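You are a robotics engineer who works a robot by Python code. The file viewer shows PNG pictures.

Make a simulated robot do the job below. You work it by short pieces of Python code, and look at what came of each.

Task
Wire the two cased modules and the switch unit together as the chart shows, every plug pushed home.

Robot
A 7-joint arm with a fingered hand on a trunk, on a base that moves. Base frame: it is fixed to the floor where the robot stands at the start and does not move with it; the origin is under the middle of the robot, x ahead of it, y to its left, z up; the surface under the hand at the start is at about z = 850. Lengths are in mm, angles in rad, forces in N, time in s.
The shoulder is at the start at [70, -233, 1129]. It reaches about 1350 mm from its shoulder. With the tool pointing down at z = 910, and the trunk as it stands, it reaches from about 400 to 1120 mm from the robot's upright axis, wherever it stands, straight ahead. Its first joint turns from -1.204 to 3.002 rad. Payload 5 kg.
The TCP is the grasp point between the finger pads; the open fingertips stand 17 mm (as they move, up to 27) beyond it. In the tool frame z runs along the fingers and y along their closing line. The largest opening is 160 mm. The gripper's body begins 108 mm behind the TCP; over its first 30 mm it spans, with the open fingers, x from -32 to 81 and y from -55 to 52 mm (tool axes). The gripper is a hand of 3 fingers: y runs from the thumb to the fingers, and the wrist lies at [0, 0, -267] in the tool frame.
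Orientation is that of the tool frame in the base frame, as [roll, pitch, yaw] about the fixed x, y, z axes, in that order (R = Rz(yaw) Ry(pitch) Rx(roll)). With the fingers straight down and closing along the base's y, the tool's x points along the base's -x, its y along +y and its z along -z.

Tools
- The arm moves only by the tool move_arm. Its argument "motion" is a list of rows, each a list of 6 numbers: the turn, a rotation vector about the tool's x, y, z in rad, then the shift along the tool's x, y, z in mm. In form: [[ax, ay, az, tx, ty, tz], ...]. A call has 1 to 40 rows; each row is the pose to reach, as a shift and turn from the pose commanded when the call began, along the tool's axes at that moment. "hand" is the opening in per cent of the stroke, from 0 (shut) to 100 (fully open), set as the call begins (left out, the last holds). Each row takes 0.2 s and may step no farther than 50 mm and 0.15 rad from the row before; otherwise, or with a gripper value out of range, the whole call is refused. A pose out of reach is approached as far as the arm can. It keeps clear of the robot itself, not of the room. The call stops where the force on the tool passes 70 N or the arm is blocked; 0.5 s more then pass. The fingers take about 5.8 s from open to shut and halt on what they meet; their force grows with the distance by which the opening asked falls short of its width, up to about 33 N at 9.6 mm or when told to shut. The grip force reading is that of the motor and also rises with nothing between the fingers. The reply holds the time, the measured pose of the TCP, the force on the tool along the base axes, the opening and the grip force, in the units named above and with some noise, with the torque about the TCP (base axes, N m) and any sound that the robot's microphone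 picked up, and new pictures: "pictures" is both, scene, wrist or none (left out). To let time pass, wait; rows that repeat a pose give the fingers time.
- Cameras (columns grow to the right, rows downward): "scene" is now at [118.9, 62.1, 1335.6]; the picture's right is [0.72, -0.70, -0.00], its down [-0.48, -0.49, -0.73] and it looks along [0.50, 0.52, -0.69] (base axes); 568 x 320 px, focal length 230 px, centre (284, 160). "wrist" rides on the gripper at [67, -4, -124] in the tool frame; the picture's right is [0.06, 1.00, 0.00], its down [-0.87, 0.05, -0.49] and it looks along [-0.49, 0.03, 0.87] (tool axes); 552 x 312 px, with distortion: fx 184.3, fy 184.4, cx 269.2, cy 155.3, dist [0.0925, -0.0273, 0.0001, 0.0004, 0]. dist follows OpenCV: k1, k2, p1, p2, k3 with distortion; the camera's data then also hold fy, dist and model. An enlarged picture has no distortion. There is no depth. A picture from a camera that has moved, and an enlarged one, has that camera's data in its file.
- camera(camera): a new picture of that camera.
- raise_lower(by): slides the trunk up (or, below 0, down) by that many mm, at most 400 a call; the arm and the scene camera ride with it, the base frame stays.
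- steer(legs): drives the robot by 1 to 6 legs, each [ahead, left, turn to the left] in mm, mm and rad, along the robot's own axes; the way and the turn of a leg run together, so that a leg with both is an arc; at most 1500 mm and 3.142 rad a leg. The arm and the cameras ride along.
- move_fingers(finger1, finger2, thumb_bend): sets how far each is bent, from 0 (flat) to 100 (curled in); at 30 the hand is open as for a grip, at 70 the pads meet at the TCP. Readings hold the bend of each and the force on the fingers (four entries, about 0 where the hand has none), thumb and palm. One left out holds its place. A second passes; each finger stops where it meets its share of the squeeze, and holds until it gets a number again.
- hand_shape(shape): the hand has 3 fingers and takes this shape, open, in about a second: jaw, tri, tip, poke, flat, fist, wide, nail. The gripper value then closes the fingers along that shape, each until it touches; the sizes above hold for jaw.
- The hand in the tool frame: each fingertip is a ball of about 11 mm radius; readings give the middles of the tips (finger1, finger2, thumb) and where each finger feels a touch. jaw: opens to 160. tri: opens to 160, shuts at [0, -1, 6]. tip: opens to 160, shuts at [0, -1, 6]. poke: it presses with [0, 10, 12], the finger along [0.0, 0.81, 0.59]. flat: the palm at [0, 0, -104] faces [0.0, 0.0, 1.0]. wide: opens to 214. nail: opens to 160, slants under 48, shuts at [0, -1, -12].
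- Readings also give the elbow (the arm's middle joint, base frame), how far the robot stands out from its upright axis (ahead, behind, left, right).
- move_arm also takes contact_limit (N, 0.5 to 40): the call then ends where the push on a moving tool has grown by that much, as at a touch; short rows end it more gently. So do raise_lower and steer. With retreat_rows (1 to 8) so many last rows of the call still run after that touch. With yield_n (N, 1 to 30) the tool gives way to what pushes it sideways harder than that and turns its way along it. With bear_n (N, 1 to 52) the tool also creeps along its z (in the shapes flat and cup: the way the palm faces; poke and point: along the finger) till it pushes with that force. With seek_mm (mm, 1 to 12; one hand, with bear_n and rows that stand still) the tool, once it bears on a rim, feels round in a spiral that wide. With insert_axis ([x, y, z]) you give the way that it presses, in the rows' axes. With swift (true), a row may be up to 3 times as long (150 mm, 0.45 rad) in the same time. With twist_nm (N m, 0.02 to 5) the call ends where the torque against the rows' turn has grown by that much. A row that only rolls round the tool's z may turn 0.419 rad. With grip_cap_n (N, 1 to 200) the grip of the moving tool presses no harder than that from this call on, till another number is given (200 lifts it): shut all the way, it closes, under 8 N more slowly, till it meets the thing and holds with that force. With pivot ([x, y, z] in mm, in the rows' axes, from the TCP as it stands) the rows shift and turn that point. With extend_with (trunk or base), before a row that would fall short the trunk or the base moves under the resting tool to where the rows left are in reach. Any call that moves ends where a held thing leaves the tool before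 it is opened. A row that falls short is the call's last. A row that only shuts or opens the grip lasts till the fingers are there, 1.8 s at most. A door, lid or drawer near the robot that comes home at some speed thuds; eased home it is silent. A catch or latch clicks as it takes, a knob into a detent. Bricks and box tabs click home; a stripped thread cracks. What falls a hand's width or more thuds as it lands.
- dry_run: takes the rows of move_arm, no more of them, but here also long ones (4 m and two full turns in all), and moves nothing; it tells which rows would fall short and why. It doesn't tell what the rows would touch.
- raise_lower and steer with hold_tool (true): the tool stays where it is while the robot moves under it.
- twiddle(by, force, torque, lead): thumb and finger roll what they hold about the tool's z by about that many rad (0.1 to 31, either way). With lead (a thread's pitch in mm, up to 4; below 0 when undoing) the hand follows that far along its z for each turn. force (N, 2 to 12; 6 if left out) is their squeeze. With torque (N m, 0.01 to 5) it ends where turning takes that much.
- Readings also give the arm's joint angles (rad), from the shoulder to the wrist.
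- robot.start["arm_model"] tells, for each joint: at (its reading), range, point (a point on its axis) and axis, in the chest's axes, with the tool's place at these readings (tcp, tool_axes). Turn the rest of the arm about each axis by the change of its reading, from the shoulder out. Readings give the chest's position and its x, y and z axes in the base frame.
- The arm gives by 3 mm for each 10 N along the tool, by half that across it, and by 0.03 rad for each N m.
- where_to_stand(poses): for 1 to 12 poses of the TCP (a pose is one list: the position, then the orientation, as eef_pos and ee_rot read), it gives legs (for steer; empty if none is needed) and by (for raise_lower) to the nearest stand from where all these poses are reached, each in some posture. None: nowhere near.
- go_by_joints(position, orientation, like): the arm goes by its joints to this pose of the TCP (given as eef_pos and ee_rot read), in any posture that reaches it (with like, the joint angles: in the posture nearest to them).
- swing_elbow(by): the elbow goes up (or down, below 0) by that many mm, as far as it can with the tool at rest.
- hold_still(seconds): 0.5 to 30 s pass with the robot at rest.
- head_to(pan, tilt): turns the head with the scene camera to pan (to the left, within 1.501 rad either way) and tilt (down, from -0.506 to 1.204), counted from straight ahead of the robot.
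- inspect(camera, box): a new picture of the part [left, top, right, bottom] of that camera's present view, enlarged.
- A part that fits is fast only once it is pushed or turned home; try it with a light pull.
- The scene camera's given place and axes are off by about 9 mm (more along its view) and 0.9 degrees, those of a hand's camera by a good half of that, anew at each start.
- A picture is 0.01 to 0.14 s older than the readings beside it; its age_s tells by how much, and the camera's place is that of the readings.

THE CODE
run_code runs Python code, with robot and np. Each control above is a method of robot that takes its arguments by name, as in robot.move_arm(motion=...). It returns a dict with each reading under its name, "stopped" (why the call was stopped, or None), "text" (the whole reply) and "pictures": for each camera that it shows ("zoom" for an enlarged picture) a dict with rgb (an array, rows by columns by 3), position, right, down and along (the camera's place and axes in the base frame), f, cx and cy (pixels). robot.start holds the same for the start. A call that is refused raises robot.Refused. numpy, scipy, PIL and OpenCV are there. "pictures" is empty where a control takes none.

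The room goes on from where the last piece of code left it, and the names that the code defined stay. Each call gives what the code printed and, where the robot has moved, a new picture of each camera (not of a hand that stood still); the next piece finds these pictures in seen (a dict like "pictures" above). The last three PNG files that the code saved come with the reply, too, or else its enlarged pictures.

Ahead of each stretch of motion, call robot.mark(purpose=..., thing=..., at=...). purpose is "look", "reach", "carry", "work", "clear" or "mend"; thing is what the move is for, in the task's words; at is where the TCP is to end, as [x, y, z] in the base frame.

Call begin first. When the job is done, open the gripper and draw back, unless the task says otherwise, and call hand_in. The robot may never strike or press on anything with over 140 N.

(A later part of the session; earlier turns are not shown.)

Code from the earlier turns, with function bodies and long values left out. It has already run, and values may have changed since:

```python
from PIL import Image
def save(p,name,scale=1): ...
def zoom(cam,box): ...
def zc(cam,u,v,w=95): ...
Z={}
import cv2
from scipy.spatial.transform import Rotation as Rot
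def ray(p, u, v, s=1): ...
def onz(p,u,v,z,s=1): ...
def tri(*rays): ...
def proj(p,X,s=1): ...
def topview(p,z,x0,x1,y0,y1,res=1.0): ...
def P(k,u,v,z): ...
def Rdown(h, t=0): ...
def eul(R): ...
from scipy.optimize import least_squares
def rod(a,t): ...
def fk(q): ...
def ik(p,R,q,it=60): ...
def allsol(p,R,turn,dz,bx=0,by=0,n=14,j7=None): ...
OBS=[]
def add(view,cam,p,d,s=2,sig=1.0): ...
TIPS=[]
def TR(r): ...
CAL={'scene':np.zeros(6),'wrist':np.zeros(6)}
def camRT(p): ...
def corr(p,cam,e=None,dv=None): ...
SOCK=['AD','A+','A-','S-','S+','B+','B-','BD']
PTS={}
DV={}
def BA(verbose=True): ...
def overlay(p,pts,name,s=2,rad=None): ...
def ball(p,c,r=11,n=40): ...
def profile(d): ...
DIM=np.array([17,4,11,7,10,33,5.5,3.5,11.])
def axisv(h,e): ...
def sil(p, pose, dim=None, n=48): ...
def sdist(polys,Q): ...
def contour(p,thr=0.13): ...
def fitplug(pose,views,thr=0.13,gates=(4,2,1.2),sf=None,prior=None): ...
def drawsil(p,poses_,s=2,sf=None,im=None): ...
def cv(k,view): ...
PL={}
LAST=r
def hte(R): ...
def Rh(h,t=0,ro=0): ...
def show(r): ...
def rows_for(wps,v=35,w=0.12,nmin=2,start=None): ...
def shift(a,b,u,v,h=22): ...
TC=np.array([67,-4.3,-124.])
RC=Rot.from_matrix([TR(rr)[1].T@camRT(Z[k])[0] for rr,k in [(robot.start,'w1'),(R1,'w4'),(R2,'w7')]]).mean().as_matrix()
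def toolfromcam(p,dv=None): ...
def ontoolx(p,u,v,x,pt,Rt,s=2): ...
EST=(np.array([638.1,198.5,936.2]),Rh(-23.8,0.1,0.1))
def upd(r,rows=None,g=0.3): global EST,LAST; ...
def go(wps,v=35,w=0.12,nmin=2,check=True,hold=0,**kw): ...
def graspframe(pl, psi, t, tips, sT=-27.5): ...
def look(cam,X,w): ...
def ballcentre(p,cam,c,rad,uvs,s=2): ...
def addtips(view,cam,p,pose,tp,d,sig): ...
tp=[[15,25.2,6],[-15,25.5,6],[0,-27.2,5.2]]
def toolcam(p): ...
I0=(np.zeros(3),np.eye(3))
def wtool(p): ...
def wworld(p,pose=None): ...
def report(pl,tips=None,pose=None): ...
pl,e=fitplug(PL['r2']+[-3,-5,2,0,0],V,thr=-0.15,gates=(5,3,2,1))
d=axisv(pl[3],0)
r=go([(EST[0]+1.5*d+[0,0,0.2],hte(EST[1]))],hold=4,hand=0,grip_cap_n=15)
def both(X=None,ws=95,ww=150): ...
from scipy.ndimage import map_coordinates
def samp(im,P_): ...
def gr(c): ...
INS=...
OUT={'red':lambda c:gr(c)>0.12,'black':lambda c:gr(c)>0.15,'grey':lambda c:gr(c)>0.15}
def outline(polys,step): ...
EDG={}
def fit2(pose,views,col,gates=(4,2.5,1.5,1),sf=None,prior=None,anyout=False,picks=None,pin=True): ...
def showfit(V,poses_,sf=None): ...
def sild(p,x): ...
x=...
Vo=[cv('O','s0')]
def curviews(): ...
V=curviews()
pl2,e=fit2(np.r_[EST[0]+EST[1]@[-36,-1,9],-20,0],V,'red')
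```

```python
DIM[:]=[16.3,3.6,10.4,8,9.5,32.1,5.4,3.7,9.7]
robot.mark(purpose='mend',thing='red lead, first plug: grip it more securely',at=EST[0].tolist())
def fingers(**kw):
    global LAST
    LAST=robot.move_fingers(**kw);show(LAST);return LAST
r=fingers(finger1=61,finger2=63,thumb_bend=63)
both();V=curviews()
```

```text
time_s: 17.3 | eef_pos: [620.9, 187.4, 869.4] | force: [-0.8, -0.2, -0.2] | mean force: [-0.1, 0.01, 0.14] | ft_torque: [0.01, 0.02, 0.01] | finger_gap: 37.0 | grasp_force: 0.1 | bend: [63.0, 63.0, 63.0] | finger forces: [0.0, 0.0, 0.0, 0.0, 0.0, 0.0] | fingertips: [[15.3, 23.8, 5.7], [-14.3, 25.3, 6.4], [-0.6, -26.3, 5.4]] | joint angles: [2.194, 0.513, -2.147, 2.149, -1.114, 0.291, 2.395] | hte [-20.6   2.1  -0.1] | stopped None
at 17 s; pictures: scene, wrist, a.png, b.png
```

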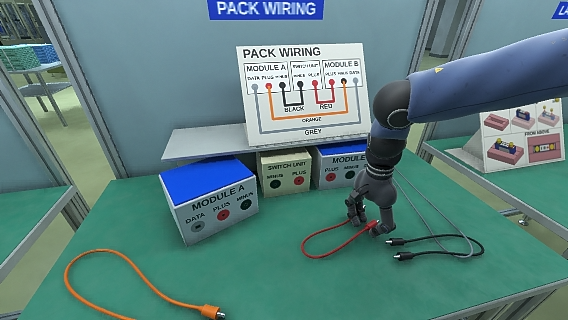

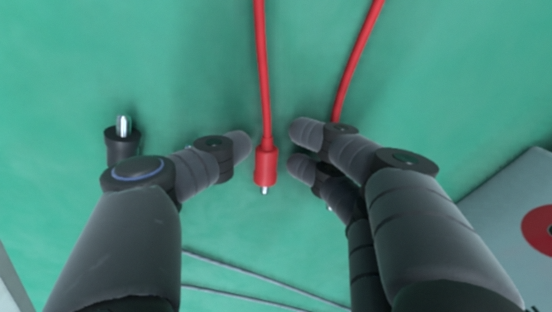

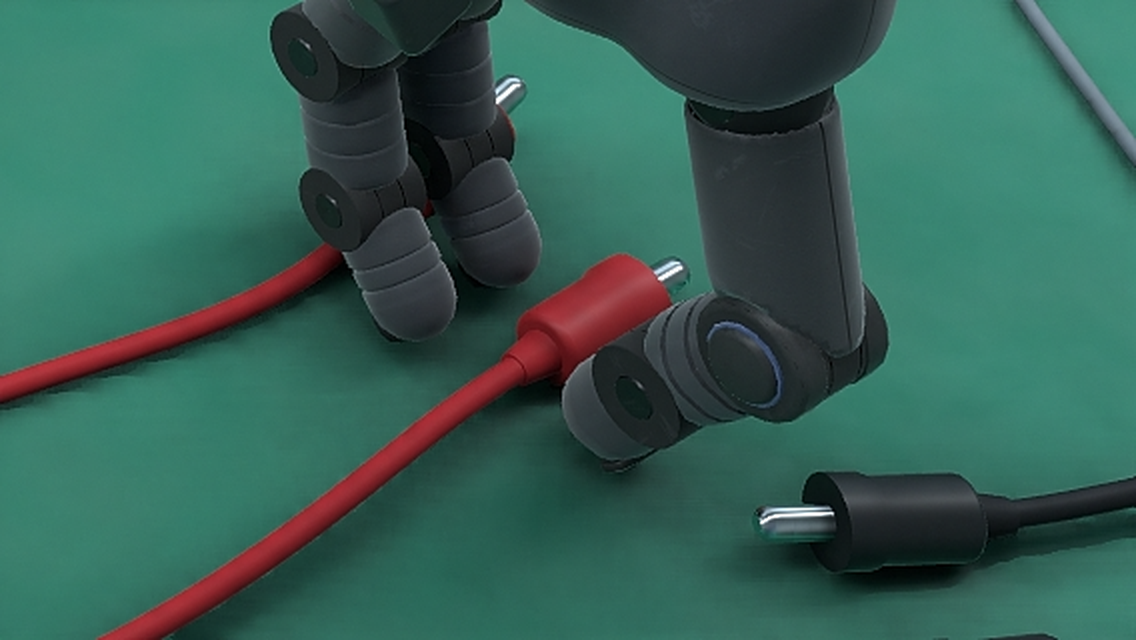

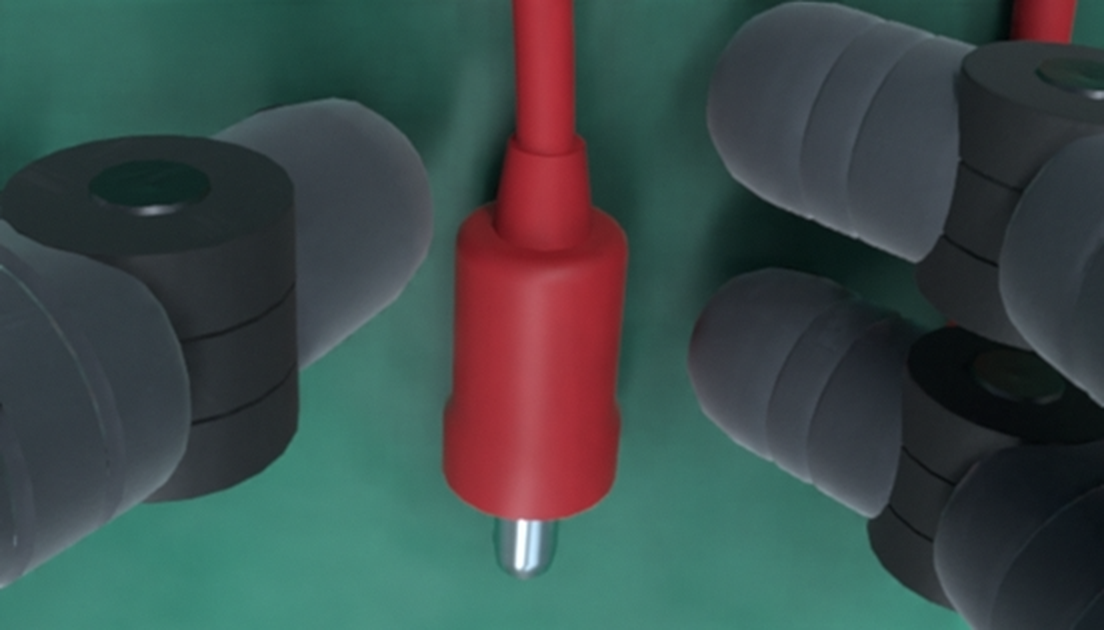

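```python
pl,e=fit2(pl2,V,'red',pin=False,picks={0:[(691,272),(674,256)],1:[(524,579),(493,540),(557,540)]});report(pl);print(e)
TPC=[[15,25,5.6],[-15,17,5.8],[0,-18.8,4.7]]
a,f=graspframe(pl,16,2,TPC,sT=-26)
pg=f(None,0,869.6);print(pg,a)
go([(pg,a)],w=0.09)
r=fingers(finger2=72,thumb_bend=72)
both();V=curviews()
```

```text
plug [653.4 174.3 860.7 -19.8   2.9] psi -0.7 tips (s,lat,up) [[-49.5, 26.3, 5.2], [-19.9, 27.4, 4.1], [-34.2, -24.0, 5.3]]
0.1
[623.2 182.7 869.6] [np.float64(-3.7791519094848383), 2, 0]
time_s: 19.0 | eef_pos: [623.4, 181.4, 869.3] | force: [0.0, 0.2, 0.5] | ft_torque: [0.01, 0.0, 0.04] | finger_gap: 40.1 | grasp_force: 0.5 | bend: [62.0, 63.0, 63.0] | finger forces: [0.3, 0.0, 0.0, 0.0, 0.1, 0.0] | fingertips: [[15.2, 27.0, 5.1], [-14.3, 25.3, 6.4], [-0.6, -26.3, 5.4]] | joint angles: [2.208, 0.529, -2.169, 2.157, -1.087, 0.288, 2.091] | joints allow a turn about the tool's z of: [0.873, -5.061] | hte [-3.8  1.7  0. ] | stopped None
time_s: 20.3 | eef_pos: [623.7, 181.3, 870.6] | force: [0.0, -0.6, 2.3] | mean force: [0.06, -0.74, 1.88] | ft_torque: [0.03, -0.04, 0.03] | finger_gap: 25.9 | grasp_force: 13.5 | bend: [60.0, 63.0, 72.0] | finger forces: [0.1, 15.1, 0.0, 0.0, 12.4, 0.0] | fingertips: [[14.7, 30.1, 5.7], [-15.1, 23.1, 7.6], [0.6, -8.2, 2.1]] | touch: [-, [-11.6, 16.4, 10.5], [-3.6, 0.4, 5.9]] | joint angles: [2.21, 0.529, -2.169, 2.159, -1.087, 0.288, 2.093] | hte [-3.8  1.9  0.1] | stopped None
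at 20 s; pictures: scene, wrist, a.png, b.png
```

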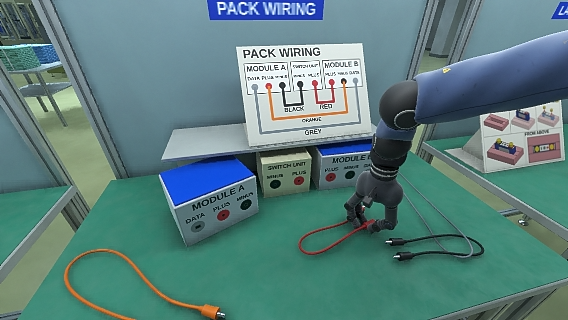

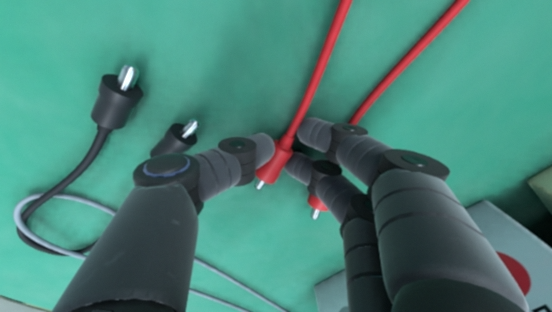

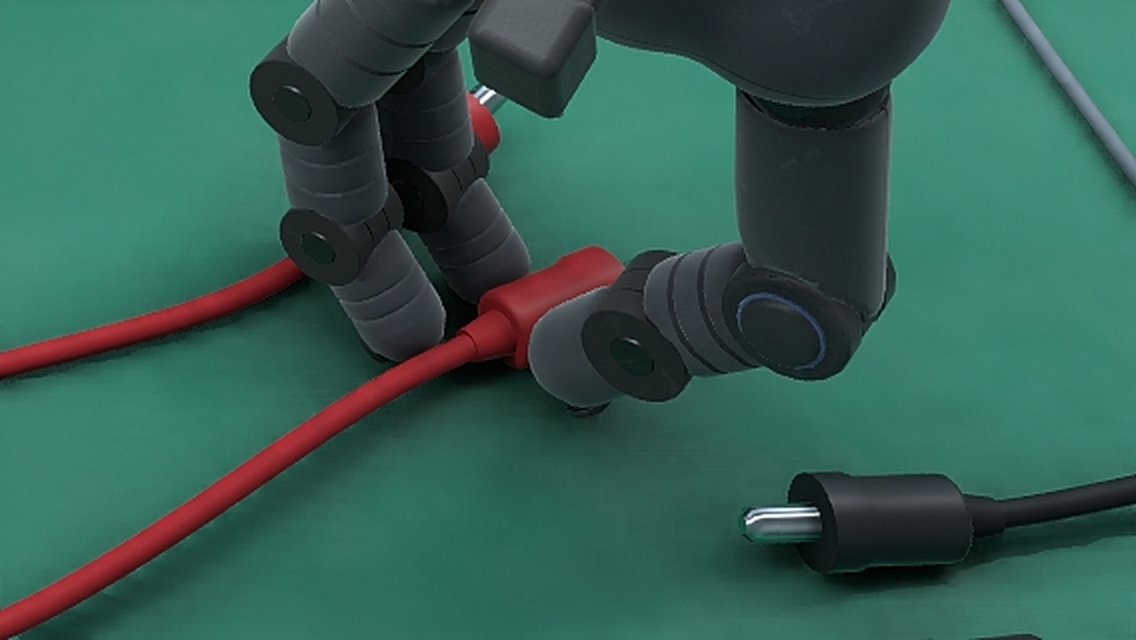

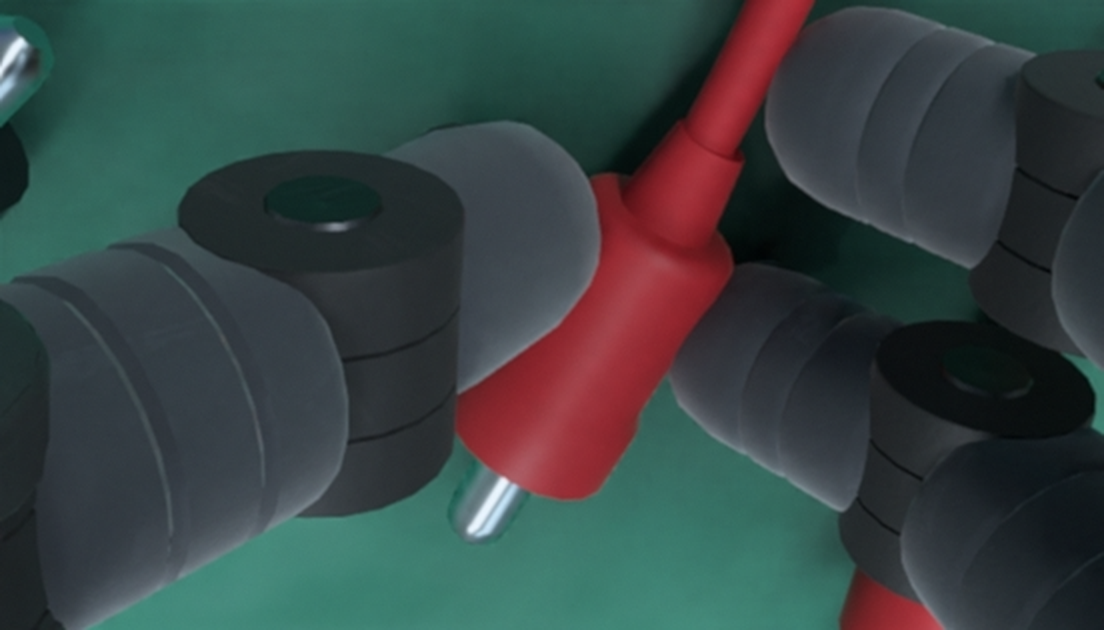

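```python
pl,e=fit2(np.r_[EST[0]+EST[1]@[-30,-1,9],-27,2],V,'red',pin=False,picks={1:[(470,544),(447,518),(505,533)]});report(pl);print(e)
robot.mark(purpose='carry',thing='red lead, first plug to module B PLUS',at=[685,325,913])
h0=hte(EST[1])
r=go([(EST[0]+[-2,-4,14],h0),(EST[0]+[0,4,50],h0+[8,0,0])],v=8)
both();V=curviews()
def carried(pl,E0,E1=None):
    E1=E1 or EST;M=E1[1]@E0[1].T;d=M@axisv(*pl[3:5])
    return np.r_[E1[0]+M@(pl[:3]-E0[0]),np.degrees(np.arctan2(d[1],d[0])),np.degrees(np.arcsin(d[2])),pl[5:]]
```

```text
plug [652.9 178.1 861.  -28.7   4.5] psi 24.9 tips (s,lat,up) [[-53.5, 10.6, 6.6], [-23.6, 16.8, 3.3], [-24.4, -18.2, 8.4]]
0.18
time_s: 22.8 | eef_pos: [623.9, 186.4, 919.1] | force: [-0.2, 0.1, 0.4] | ft_torque: [0.0, -0.01, -0.02] | finger_gap: 25.4 | grasp_force: 10.2 | bend: [60.0, 62.0, 73.0] | finger forces: [0.0, 10.3, 0.1, 0.0, 11.0, 0.1] | fingertips: [[14.8, 30.9, 7.1], [-14.5, 24.7, 9.0], [-0.3, -5.3, 2.3]] | touch: [-, [-12.5, 18.6, 9.2], [-3.7, 1.5, 6.7]] | joint angles: [2.279, 0.525, -2.149, 2.142, -1.114, 0.375, 1.939] | joints allow a turn about the tool's z of: [1.047, -4.887] | hte [ 4.4  1.9 -0.1] | stopped None
at 23 s; pictures: scene, wrist, a.png, b.png
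```

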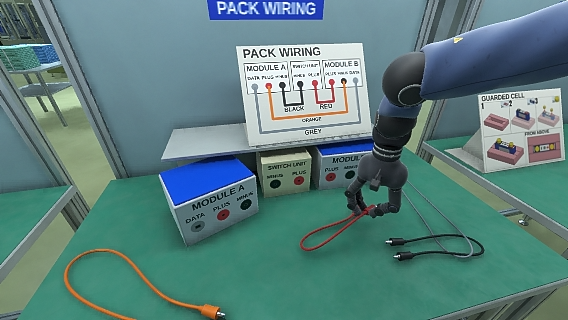

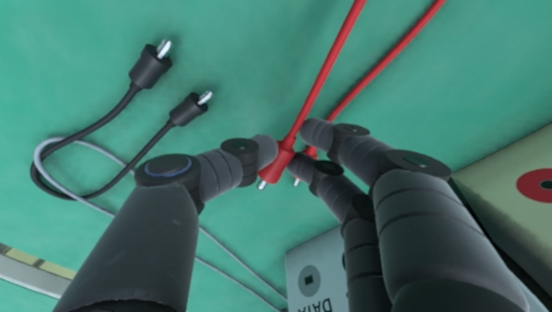

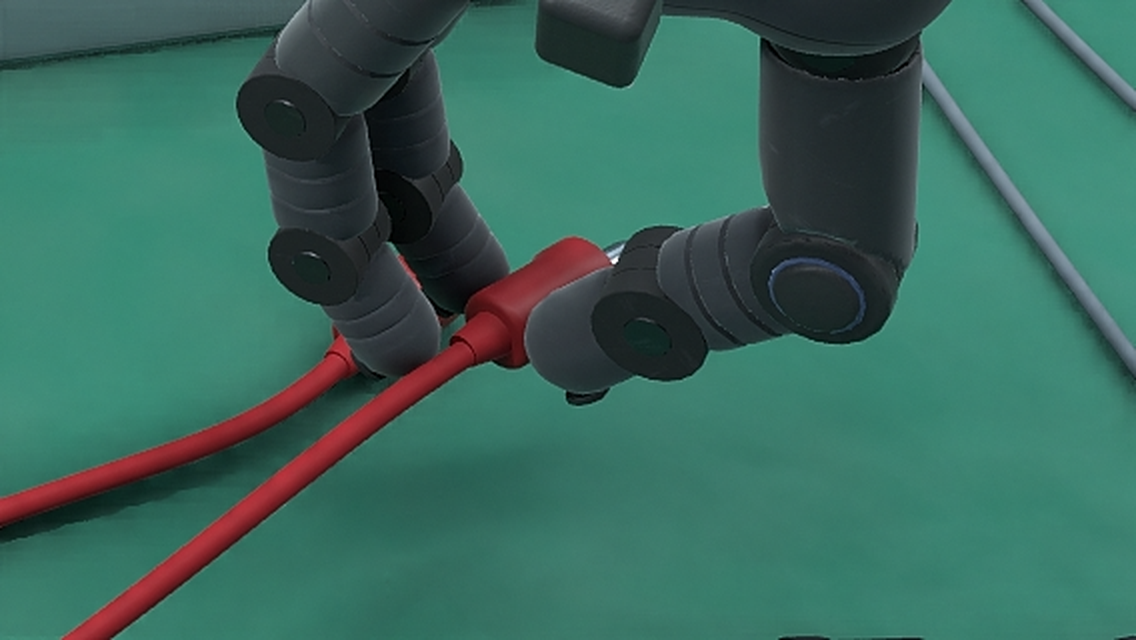

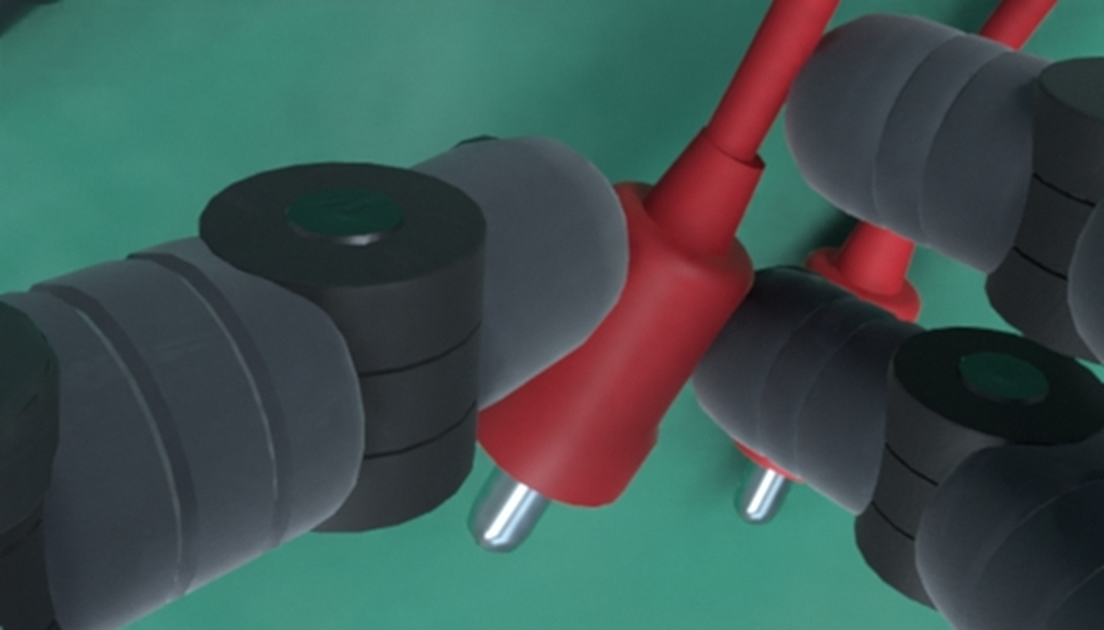

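```python
pl,e=fit2(np.r_[EST[0]+EST[1]@[-30,1,10],-20,4],V,'red',pin=False,picks={1:[(495,552),(468,523),(528,538)]});report(pl);print(e)
showfit(V,[pl])
d=axisv(*pl[3:5])
for n,uv,x in [('th mid',(818,294),16.7),('th dist',(648,338),14.1),('f1 dist',(310,266),27.5),('f1 mid',(285,118),29.1)]:
    k=ontoolx(V[0],*uv,x,*EST);k2=k*[-1,1,1];print(n,k,'s of far face centre',(EST[0]+EST[1]@k2-pl[:3])@d)
# socket sizes
def facept(p,u,v,n,nrm,s=2):
    o,r_=ray(p,u,v,s);return o+r_*((PTS[n]-o)@nrm)/(r_@nrm)
def normal(m):
    a,b={'A':('AD','A-'),'S':('S-','S+'),'B':('B+','BD')}[m];t=PTS[b]-PTS[a];t[2]=0;t/=np.linalg.norm(t);return np.array([-t[1],t[0],0])
for m in 'ASB':print(m,np.degrees(np.arctan2(*normal(m)[1::-1])))
pA=cv('A2','s1');nA=normal('A');tA=np.array([nA[1],-nA[0],0])
for uv in [(344,436),(398,413),(404,441),(352,464)]:
    X=facept(pA,*uv,'AD',nA)-PTS['AD'];print(X@tA,X[2])
for uv in [(619,323),(654,315)]:
    X=facept(pA,*uv,'A+',nA)-PTS['A+'];print(X@tA,X[2])
```

```text
plug [652.7 188.4 911.6 -19.8   3.1] psi 24.0 tips (s,lat,up) [[-52.6, 10.5, 3.0], [-23.4, 16.8, 0.5], [-24.0, -16.5, 6.8]]
0.11
th mid [ 16.7 -48.1 -51.5] s of far face centre 9.625605950715894
th dist [ 14.1 -19.9 -20.3] s of far face centre -4.958002911751651
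f1 dist [ 27.5  49.5 -14.5] s of far face centre -21.07694311957138
f1 mid [ 29.1  60.3 -54.5] s of far face centre -23.067624510267283
A 75.27554938110916
S 52.402389369646585
B 50.2127160528729
-6.527093641042423 5.1658672333271625
6.954812571454513 4.695115760696808
6.588099957723185 -5.163821112528353
-6.558146426303377 -4.866780886234665
-4.609202824457429 1.262741283059313
4.904914033572407 -1.4339128408812485
at 23 s; pictures: a.png, b.png
```

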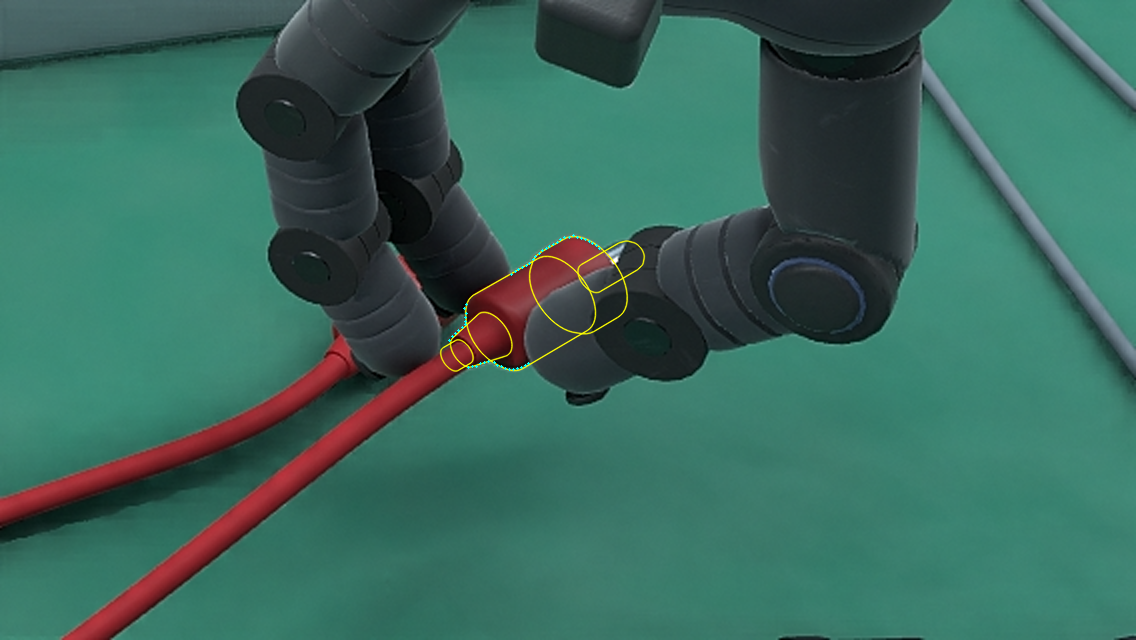

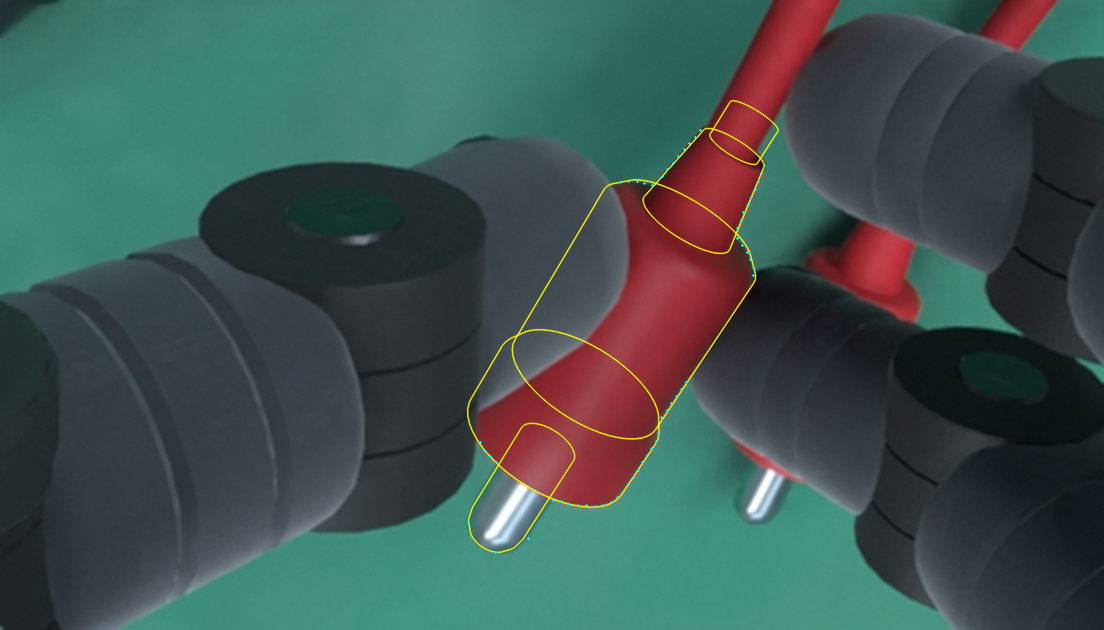

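```python
def Rp(h,e,ro=0): return Rot.from_euler('ZYX',[h,-e,ro],degrees=True).as_matrix()
def hd(v): return np.degrees(np.arctan2(v[1],v[0]))
def grip(pl):
    # plug frame in the tool frame
    global GR
    GR=(EST[1].T@(pl[:3]-EST[0]),EST[1].T@Rp(*pl[3:6]))
def toolfor(X,s,h,e,ro=0):
    # tool pose which puts the plug's axis point s at X with that heading and elevation
    Rw=Rp(h,e,ro);R=Rw@GR[1].T;return X-s*Rw[:,0]-R@GR[0],hte(R)
def rel(pl,sock):
    n=normal(sock[0]);l=np.array([-n[1],n[0],0]);M=np.stack([n,l,[0,0,1]],1)
    print('tip centre (in,left,up)',(pl[:3]+12.7*axisv(*pl[3:5])-PTS[sock])@M,'collar',(pl[:3]-PTS[sock])@M,'yaw',round(pl[3]-hd(n),1),'elev',round(pl[4],1))
def predicted():
    Rw=EST[1]@GR[1];a=Rot.from_matrix(Rw).as_euler('ZYX',degrees=True);return np.r_[EST[0]+EST[1]@GR[0],a[0],-a[1],a[2]]
grip(pl);nB=normal('B')
wp=toolfor(PTS['B+']-18*nB,12.7,hd(nB)-2,11);print(wp)
r=go([wp],v=18,w=0.1)
both(PTS['B+']-25*nB);V=curviews()
pl,e=fit2(predicted()[:5],V,'red',pin=False,anyout=True,gates=(2,1.5,1));report(pl);rel(pl,'B+');print(e)
def showall(V,pl,sock=None,sf=None):
    for vi,(p,nm) in enumerate(zip(V,'abc')):
        im=None
        if sock:
            n=normal(sock[0]);l=np.array([-n[1],n[0],0]);t=np.linspace(0,2*np.pi,24,endpoint=False)[:,None];C=np.cos(t)*l+np.sin(t)*[0,0,1]
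            im=overlay(p,np.vstack([PTS[sock],PTS[sock]+4.9*C[::2],PTS[sock]+19*C]),None)
        im=drawsil(p,[pl],sf=sf,im=im)
        Image.fromarray(im).save(nm+'.png')
showall(V,pl,'B+')
```

```text
(array([684.8, 307.9, 905.7]), array([72.6,  9.1, -3.3]))
time_s: 26.6 | eef_pos: [684.8, 306.9, 904.8] | force: [-0.9, 0.1, 0.0] | ft_torque: [-0.03, 0.0, -0.03] | finger_gap: 25.8 | grasp_force: 10.5 | bend: [59.0, 62.0, 73.0] | finger forces: [0.0, 10.2, 0.0, 0.1, 11.0, 0.1] | fingertips: [[15.2, 31.7, 7.5], [-14.5, 24.7, 9.0], [-0.3, -5.3, 2.3]] | touch: [-, [-11.0, 17.4, 9.4], [-4.5, 1.8, 6.5]] | joint angles: [2.251, 0.379, -2.227, 1.948, -0.92, 0.297, 0.744] | joints allow a turn about the tool's z of: [2.269, -3.84] | hte [72.6  9.2 -3.5] | stopped None
plug [694.5 336.6 900.5  48.9   8.8] psi 23.6 tips (s,lat,up) [[-53.6, 11.4, 1.6], [-23.5, 16.7, 0.6], [-24.8, -16.5, 7.0]]
tip centre (in,left,up) [-17.7   0.3  -1.7] collar [-30.2   0.6  -3.7] yaw -1.3 elev 8.8
0.12
at 27 s; pictures: scene, wrist, a.png, b.png
```

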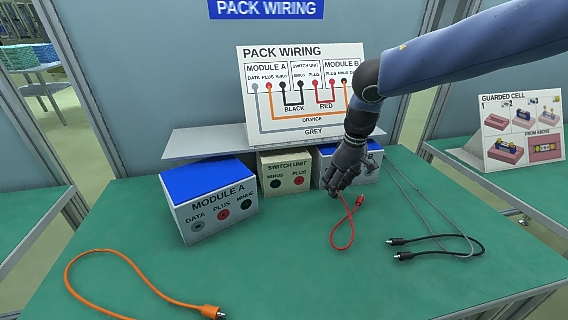

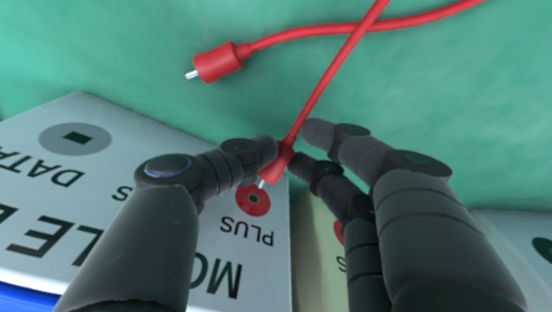

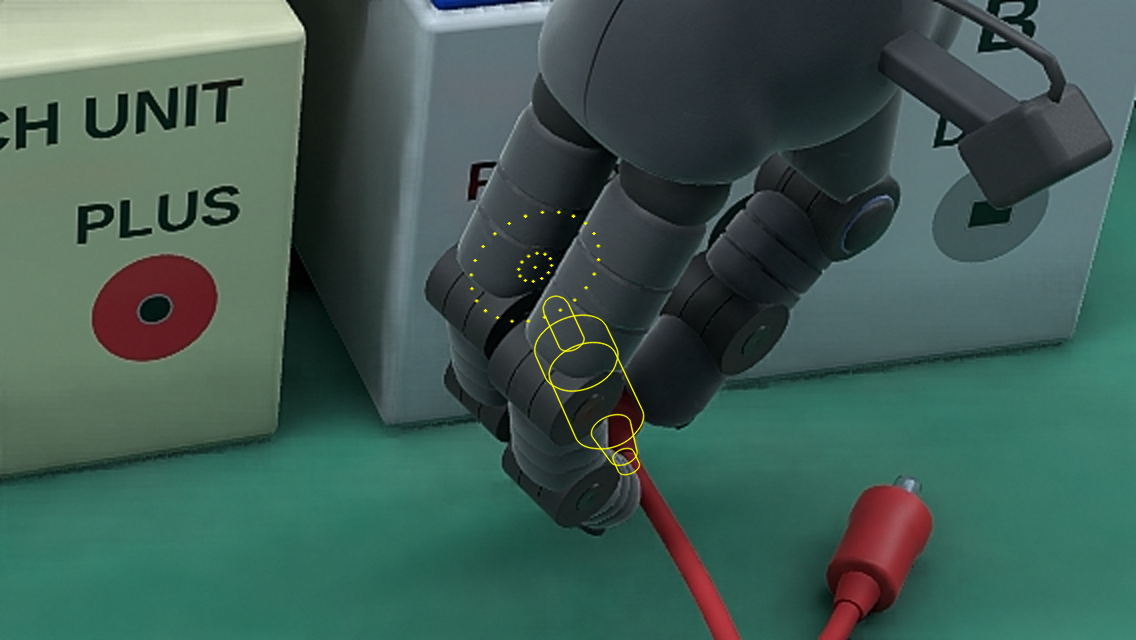

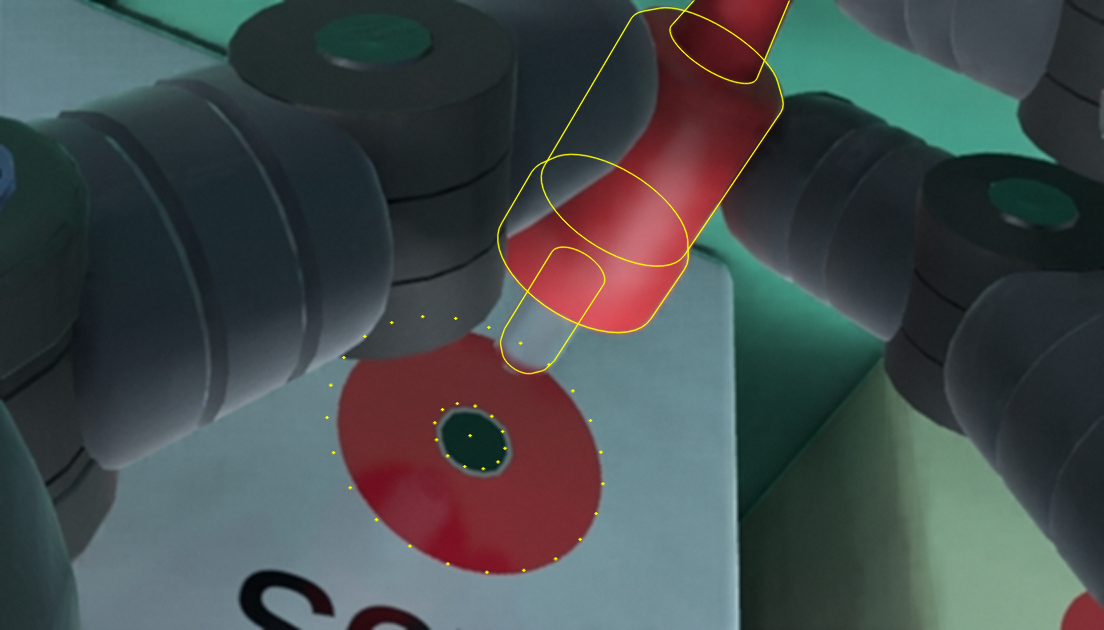

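```python
def nomcam(p,pose=None):
    pose=pose or EST;q=dict(p);Rc=pose[1]@RC;Rc2,tc2=camRT(p);Rc=Rot.from_matrix([Rc,Rc2]).mean().as_matrix()
    q.update(position=0.6*(pose[0]+pose[1]@TC)+0.4*tc2,right=Rc[:,0],down=Rc[:,1],along=Rc[:,2]);return q
def findsock(pc,sock,R0=18.3):
    # centre of the socket's disc in picture pc by radial edges on the face plane
    n=normal(sock[0]);l=np.array([-n[1],n[0],0]);im=cv2.GaussianBlur(np.asarray(pc['rgb']).astype(np.float32),(0,0),0.7);c=PTS[sock].copy();H,W=im.shape[:2]
    t=np.linspace(0,2*np.pi,90,endpoint=False);U=np.stack([np.cos(t),np.sin(t)],1);B=np.stack([l,[0,0,1.]])
    for g in (4,1.5):
        rr=np.arange(R0-g,R0+g,0.1);X=c+(U[:,None]*rr[None,:,None])@B;uv=proj(pc,X.reshape(-1,3)).reshape(90,-1,2)
        C=samp(im,uv);G=np.linalg.norm(C[:,4:]-C[:,:-4],axis=2);j=G.argmax(1);ok=(G.max(1)>2)&(j>0)&(j<G.shape[1]-1)&(uv.min((1,2))>1)&(uv[...,0].max(1)<W-1)&(uv[...,1].max(1)<H-1)
        E=(U*rr[2:-2][j][:,None])[ok]
        s=least_squares(lambda x:np.r_[(np.linalg.norm(E-x[:2],axis=1)-x[2])/0.15,(x[2]-R0)/0.2],[0,0,R0],loss='cauchy',f_scale=g/1.5);c=c+s.x[:2]@B
    inl=int((np.abs(s.fun)<2).sum())
    return proj(pc,c)[0],(c-PTS[sock])@B.T,round(s.x[2],2),inl
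NV=[4]
def seesocks(ws,ss=(),ba=True):
    global EST
    k=NV[0];NV[0]+=1
    for s_ in ws:
        p=nomcam(look('wrist',PTS[s_],140));uv,off,rad,inl=findsock(corr(p,'wrist'),s_);print('wrist',s_,off,rad,inl)
        if inl>45:OBS.append(('w%d'%k,'wrist',p,s_,uv[0],uv[1],0.7))
    for s_ in ss:
        q=look('scene',PTS[s_],95);uv,off,rad,inl=findsock(corr(q,'scene'),s_);print('scene',s_,off,rad,inl)
        if inl>45:OBS.append(('s%d'%k,'scene',q,s_,uv[0],uv[1],0.7))
    old={s_:PTS[s_].copy() for s_ in SOCK}
    if ba:
        BA(False);print({s_:(PTS[s_]-old[s_]).round(1).tolist() for s_ in ws},'dv',DV.get('w%d'%k,0)*np.array([1,1,1,1e3,1e3,1e3]),PTS['B+'])
seesocks(['B+','BD'],['AD','A+','A-','S-','S+'])
print(CAL['wrist']*[1,1,1,1e3,1e3,1e3],DV['wt']*[1,1,1,1e3,1e3,1e3])
def inhand(col,picks=None,sp=-24,sig=0.25,sf=None,gates=(2,1.5,1)):
    p=wworld(Z['t2']);p0=predicted()[:6 if sf else 5];c0=p0[:3]+sp*axisv(*p0[3:5]);dr=c0-p['position'];dr/=np.linalg.norm(dr)
    pl,e=fit2(p0,[p],col,pin=False,anyout=False,gates=gates,sf=sf,picks={0:picks} if picks else None,prior=lambda x:np.full(60,(x[:3]+sp*axisv(*x[3:5])-c0)@dr/sig/3))
    print('change',pl-p0,e);return pl
OUT['red']=lambda c:gr(c)>0.07
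pl=inhand('red',picks=[(525,374),(499,345)]);rel(pl,'B+')
print(findsock(wworld(Z['t2']),'B+'))
showall([wworld(Z['t2'])],pl,'B+')
```

```text
wrist B+ [0.8 0.6] 18.09 74
wrist BD [-0.2  0.5] 18.21 91
scene AD [-0.   0.4] 18.09 90
scene A+ [-0.3  0.4] 18.09 91
scene A- [-0.3  0.3] 18.08 89
scene S- [-0.2  0.2] 18.05 90
scene S+ [0.  0.3] 18.06 88
{'B+': [-0.9, -0.5, 1.0], 'BD': [-1.0, -0.4, 1.0]} dv [-0.  -0.1  0.2  0.   0.  -0. ] [713.4 359.  905.1]
[-1.1  2.4  1.9 12.8  6.4 -7.5] [-0.2  0.3 -0.2 -0.1 -0.  -0.1]
change [ 0.1  0.4 -0.8  0.5 -2.2] 0.0
tip centre (in,left,up) [-16.8  -0.3  -2.5] collar [-29.4   0.   -4.5] yaw -1.5 elev 8.8
(array([237. , 221.6]), array([0. , 0.6]), np.float64(18.0), 72)
at 27 s; pictures: a.png
```

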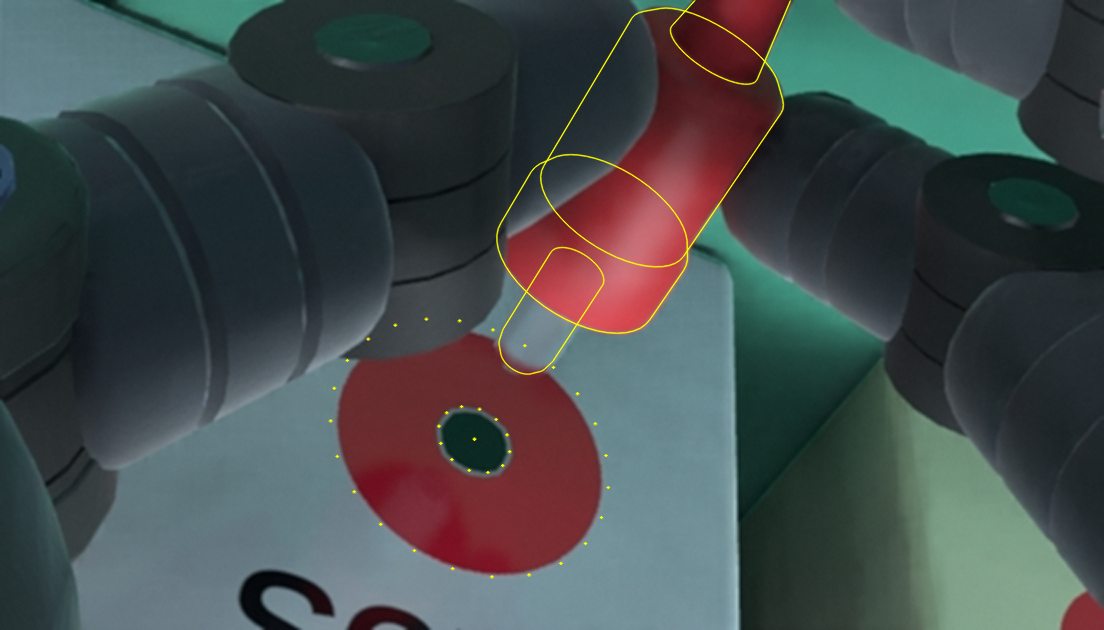

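```python
grip(pl)
robot.mark(purpose='work',thing='push the red plug into module B PLUS',at=toolfor(PTS['B+'],0,hd(nB),3)[0].tolist())
r=go([toolfor(PTS['B+']-7*nB,12.7,hd(nB)-2,9.5),toolfor(PTS['B+']+4*nB,12.7,hd(nB)-2,9.5)],v=2.5,contact_limit=4)
def frel(r,sock):
    n=normal(sock[0]);l=np.array([-n[1],n[0],0]);F=np.array(r.get('mean force',r['force']));T=np.array(r['ft_torque']);print('force (in,left,up)',np.array([F@n,F@l,F[2]]),'torque x1000',1000*np.array([T@n,T@l,T[2]]))
frel(r,'B+')
both(PTS['B+']-20*nB)
pl=inhand('red');rel(pl,'B+');showall(curviews(),pl,'B+');save(Z['t2'],'c.png',2)
```

```text
time_s: 29.6 | eef_pos: [695.7, 320.5, 907.6] | force: [-1.2, -1.5, -0.9] | ft_torque: [-0.06, 0.02, -0.02] | finger_gap: 25.7 | grasp_force: 10.5 | bend: [59.0, 62.0, 73.0] | finger forces: [0.0, 9.6, 0.0, 0.0, 11.2, 0.0] | fingertips: [[15.2, 31.7, 7.5], [-14.8, 25.7, 8.8], [-0.4, -5.0, 1.6]] | touch: [-, [-12.0, 17.4, 10.0], [-4.7, 2.0, 6.1]] | joint angles: [2.238, 0.365, -2.22, 1.908, -0.925, 0.304, 0.737] | joints allow a turn about the tool's z of: [2.269, -3.84] | stopped in row 12: the force on the tool changed by as much as was asked; the commanded pose now lies on the row's line, as far along as the tool got | hte [71.9  9.5 -3.4] | stopped stopped in row 12: the force on the tool changed by as much as was asked; the commanded pose now lies on the row's line, as far along as the tool got
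force (in,left,up) [-1.9 -0.  -0.9] torque x1000 [-23.   58.9 -20. ]
change [-0.5 -0.8  1.3 -1.6  3.6] 0.0
tip centre (in,left,up) [-0.8 -1.3  1.9] collar [-13.2  -0.5  -0.9] yaw -3.8 elev 12.8
at 30 s; pictures: scene, wrist, a.png, b.png, c.png
```

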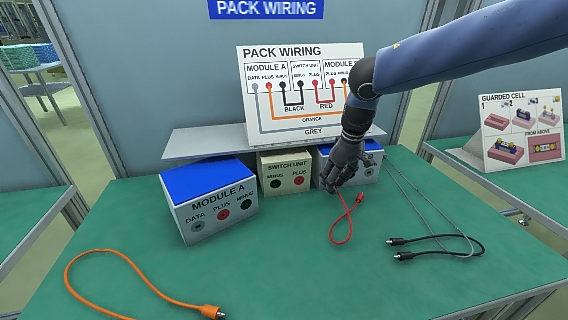

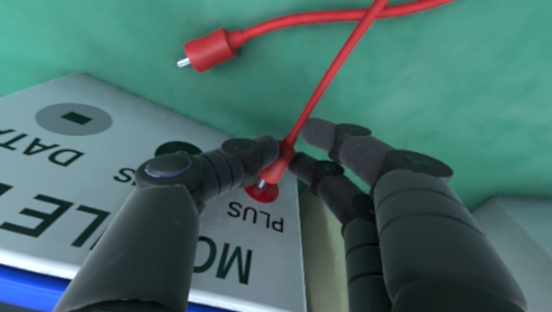

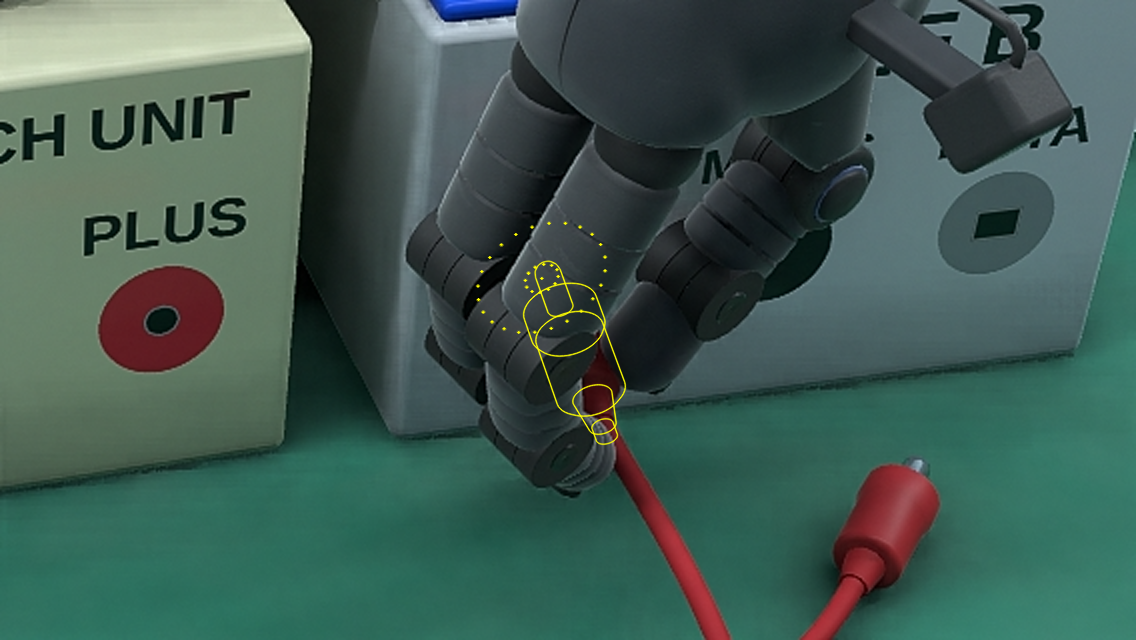

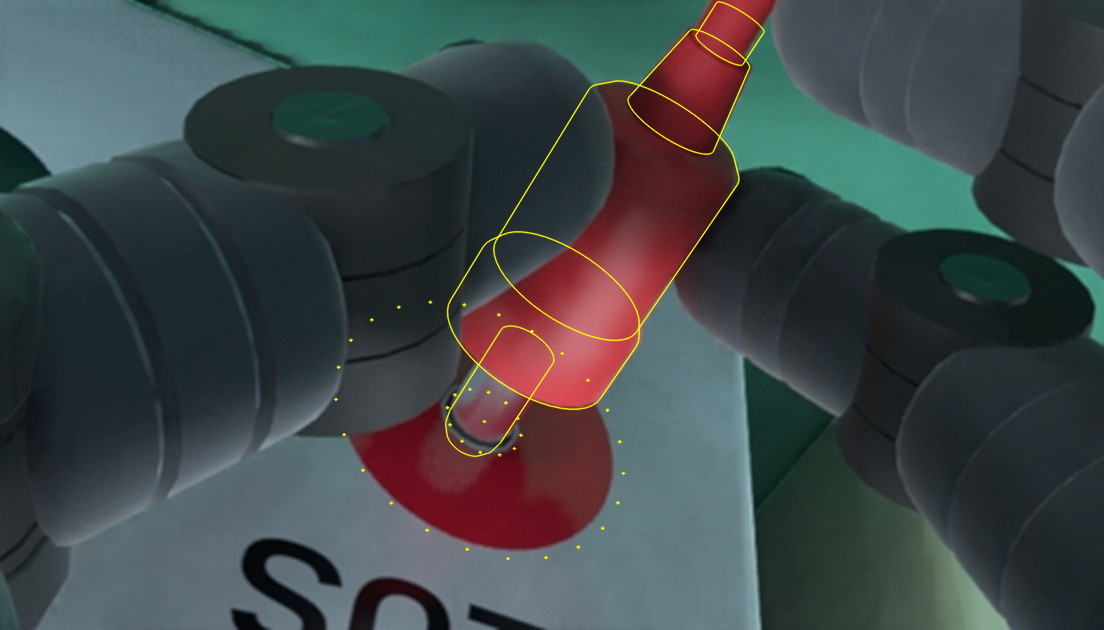

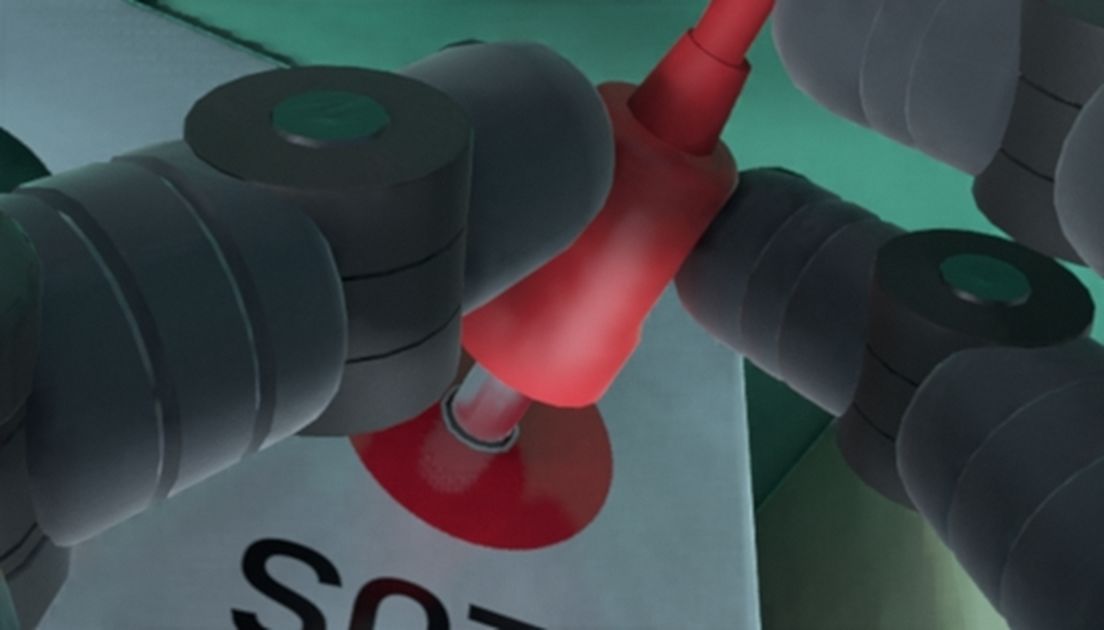

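```python
UP=np.array([0,0,1.]);lB=np.array([-nB[1],nB[0],0])
a=hte(EST[1])
r=go([(EST[0]+4*nB+3*UP,a)],v=1.5,contact_limit=9,hold=2)
frel(r,'B+')
both(PTS['B+']-20*nB,ww=110)
```

```text
time_s: 31.7 | eef_pos: [696.4, 325.3, 911.2] | force: [-3.8, -1.0, 1.1] | mean force: [-3.57, -2.24, 1.31] | ft_torque: [0.0, 0.04, 0.08] | finger_gap: 27.2 | grasp_force: 6.4 | bend: [61.0, 65.0, 70.0] | finger forces: [0.0, 7.9, 0.0, 0.1, 4.8, 0.0] | fingertips: [[14.6, 28.7, 7.4], [-15.1, 19.7, 6.9], [-0.5, -11.0, 4.1]] | touch: [-, [-13.3, 13.0, 9.7], [-3.2, -2.5, 7.5]] | joint angles: [2.239, 0.363, -2.217, 1.902, -0.923, 0.302, 0.733] | joints allow a turn about the tool's z of: [2.269, -3.84] | hte [72.2 10.  -3.6] | stopped None
force (in,left,up) [-4.   1.3  1.3] torque x1000 [30.7 25.6 80. ]
at 32 s; pictures: scene, wrist, a.png, b.png
```

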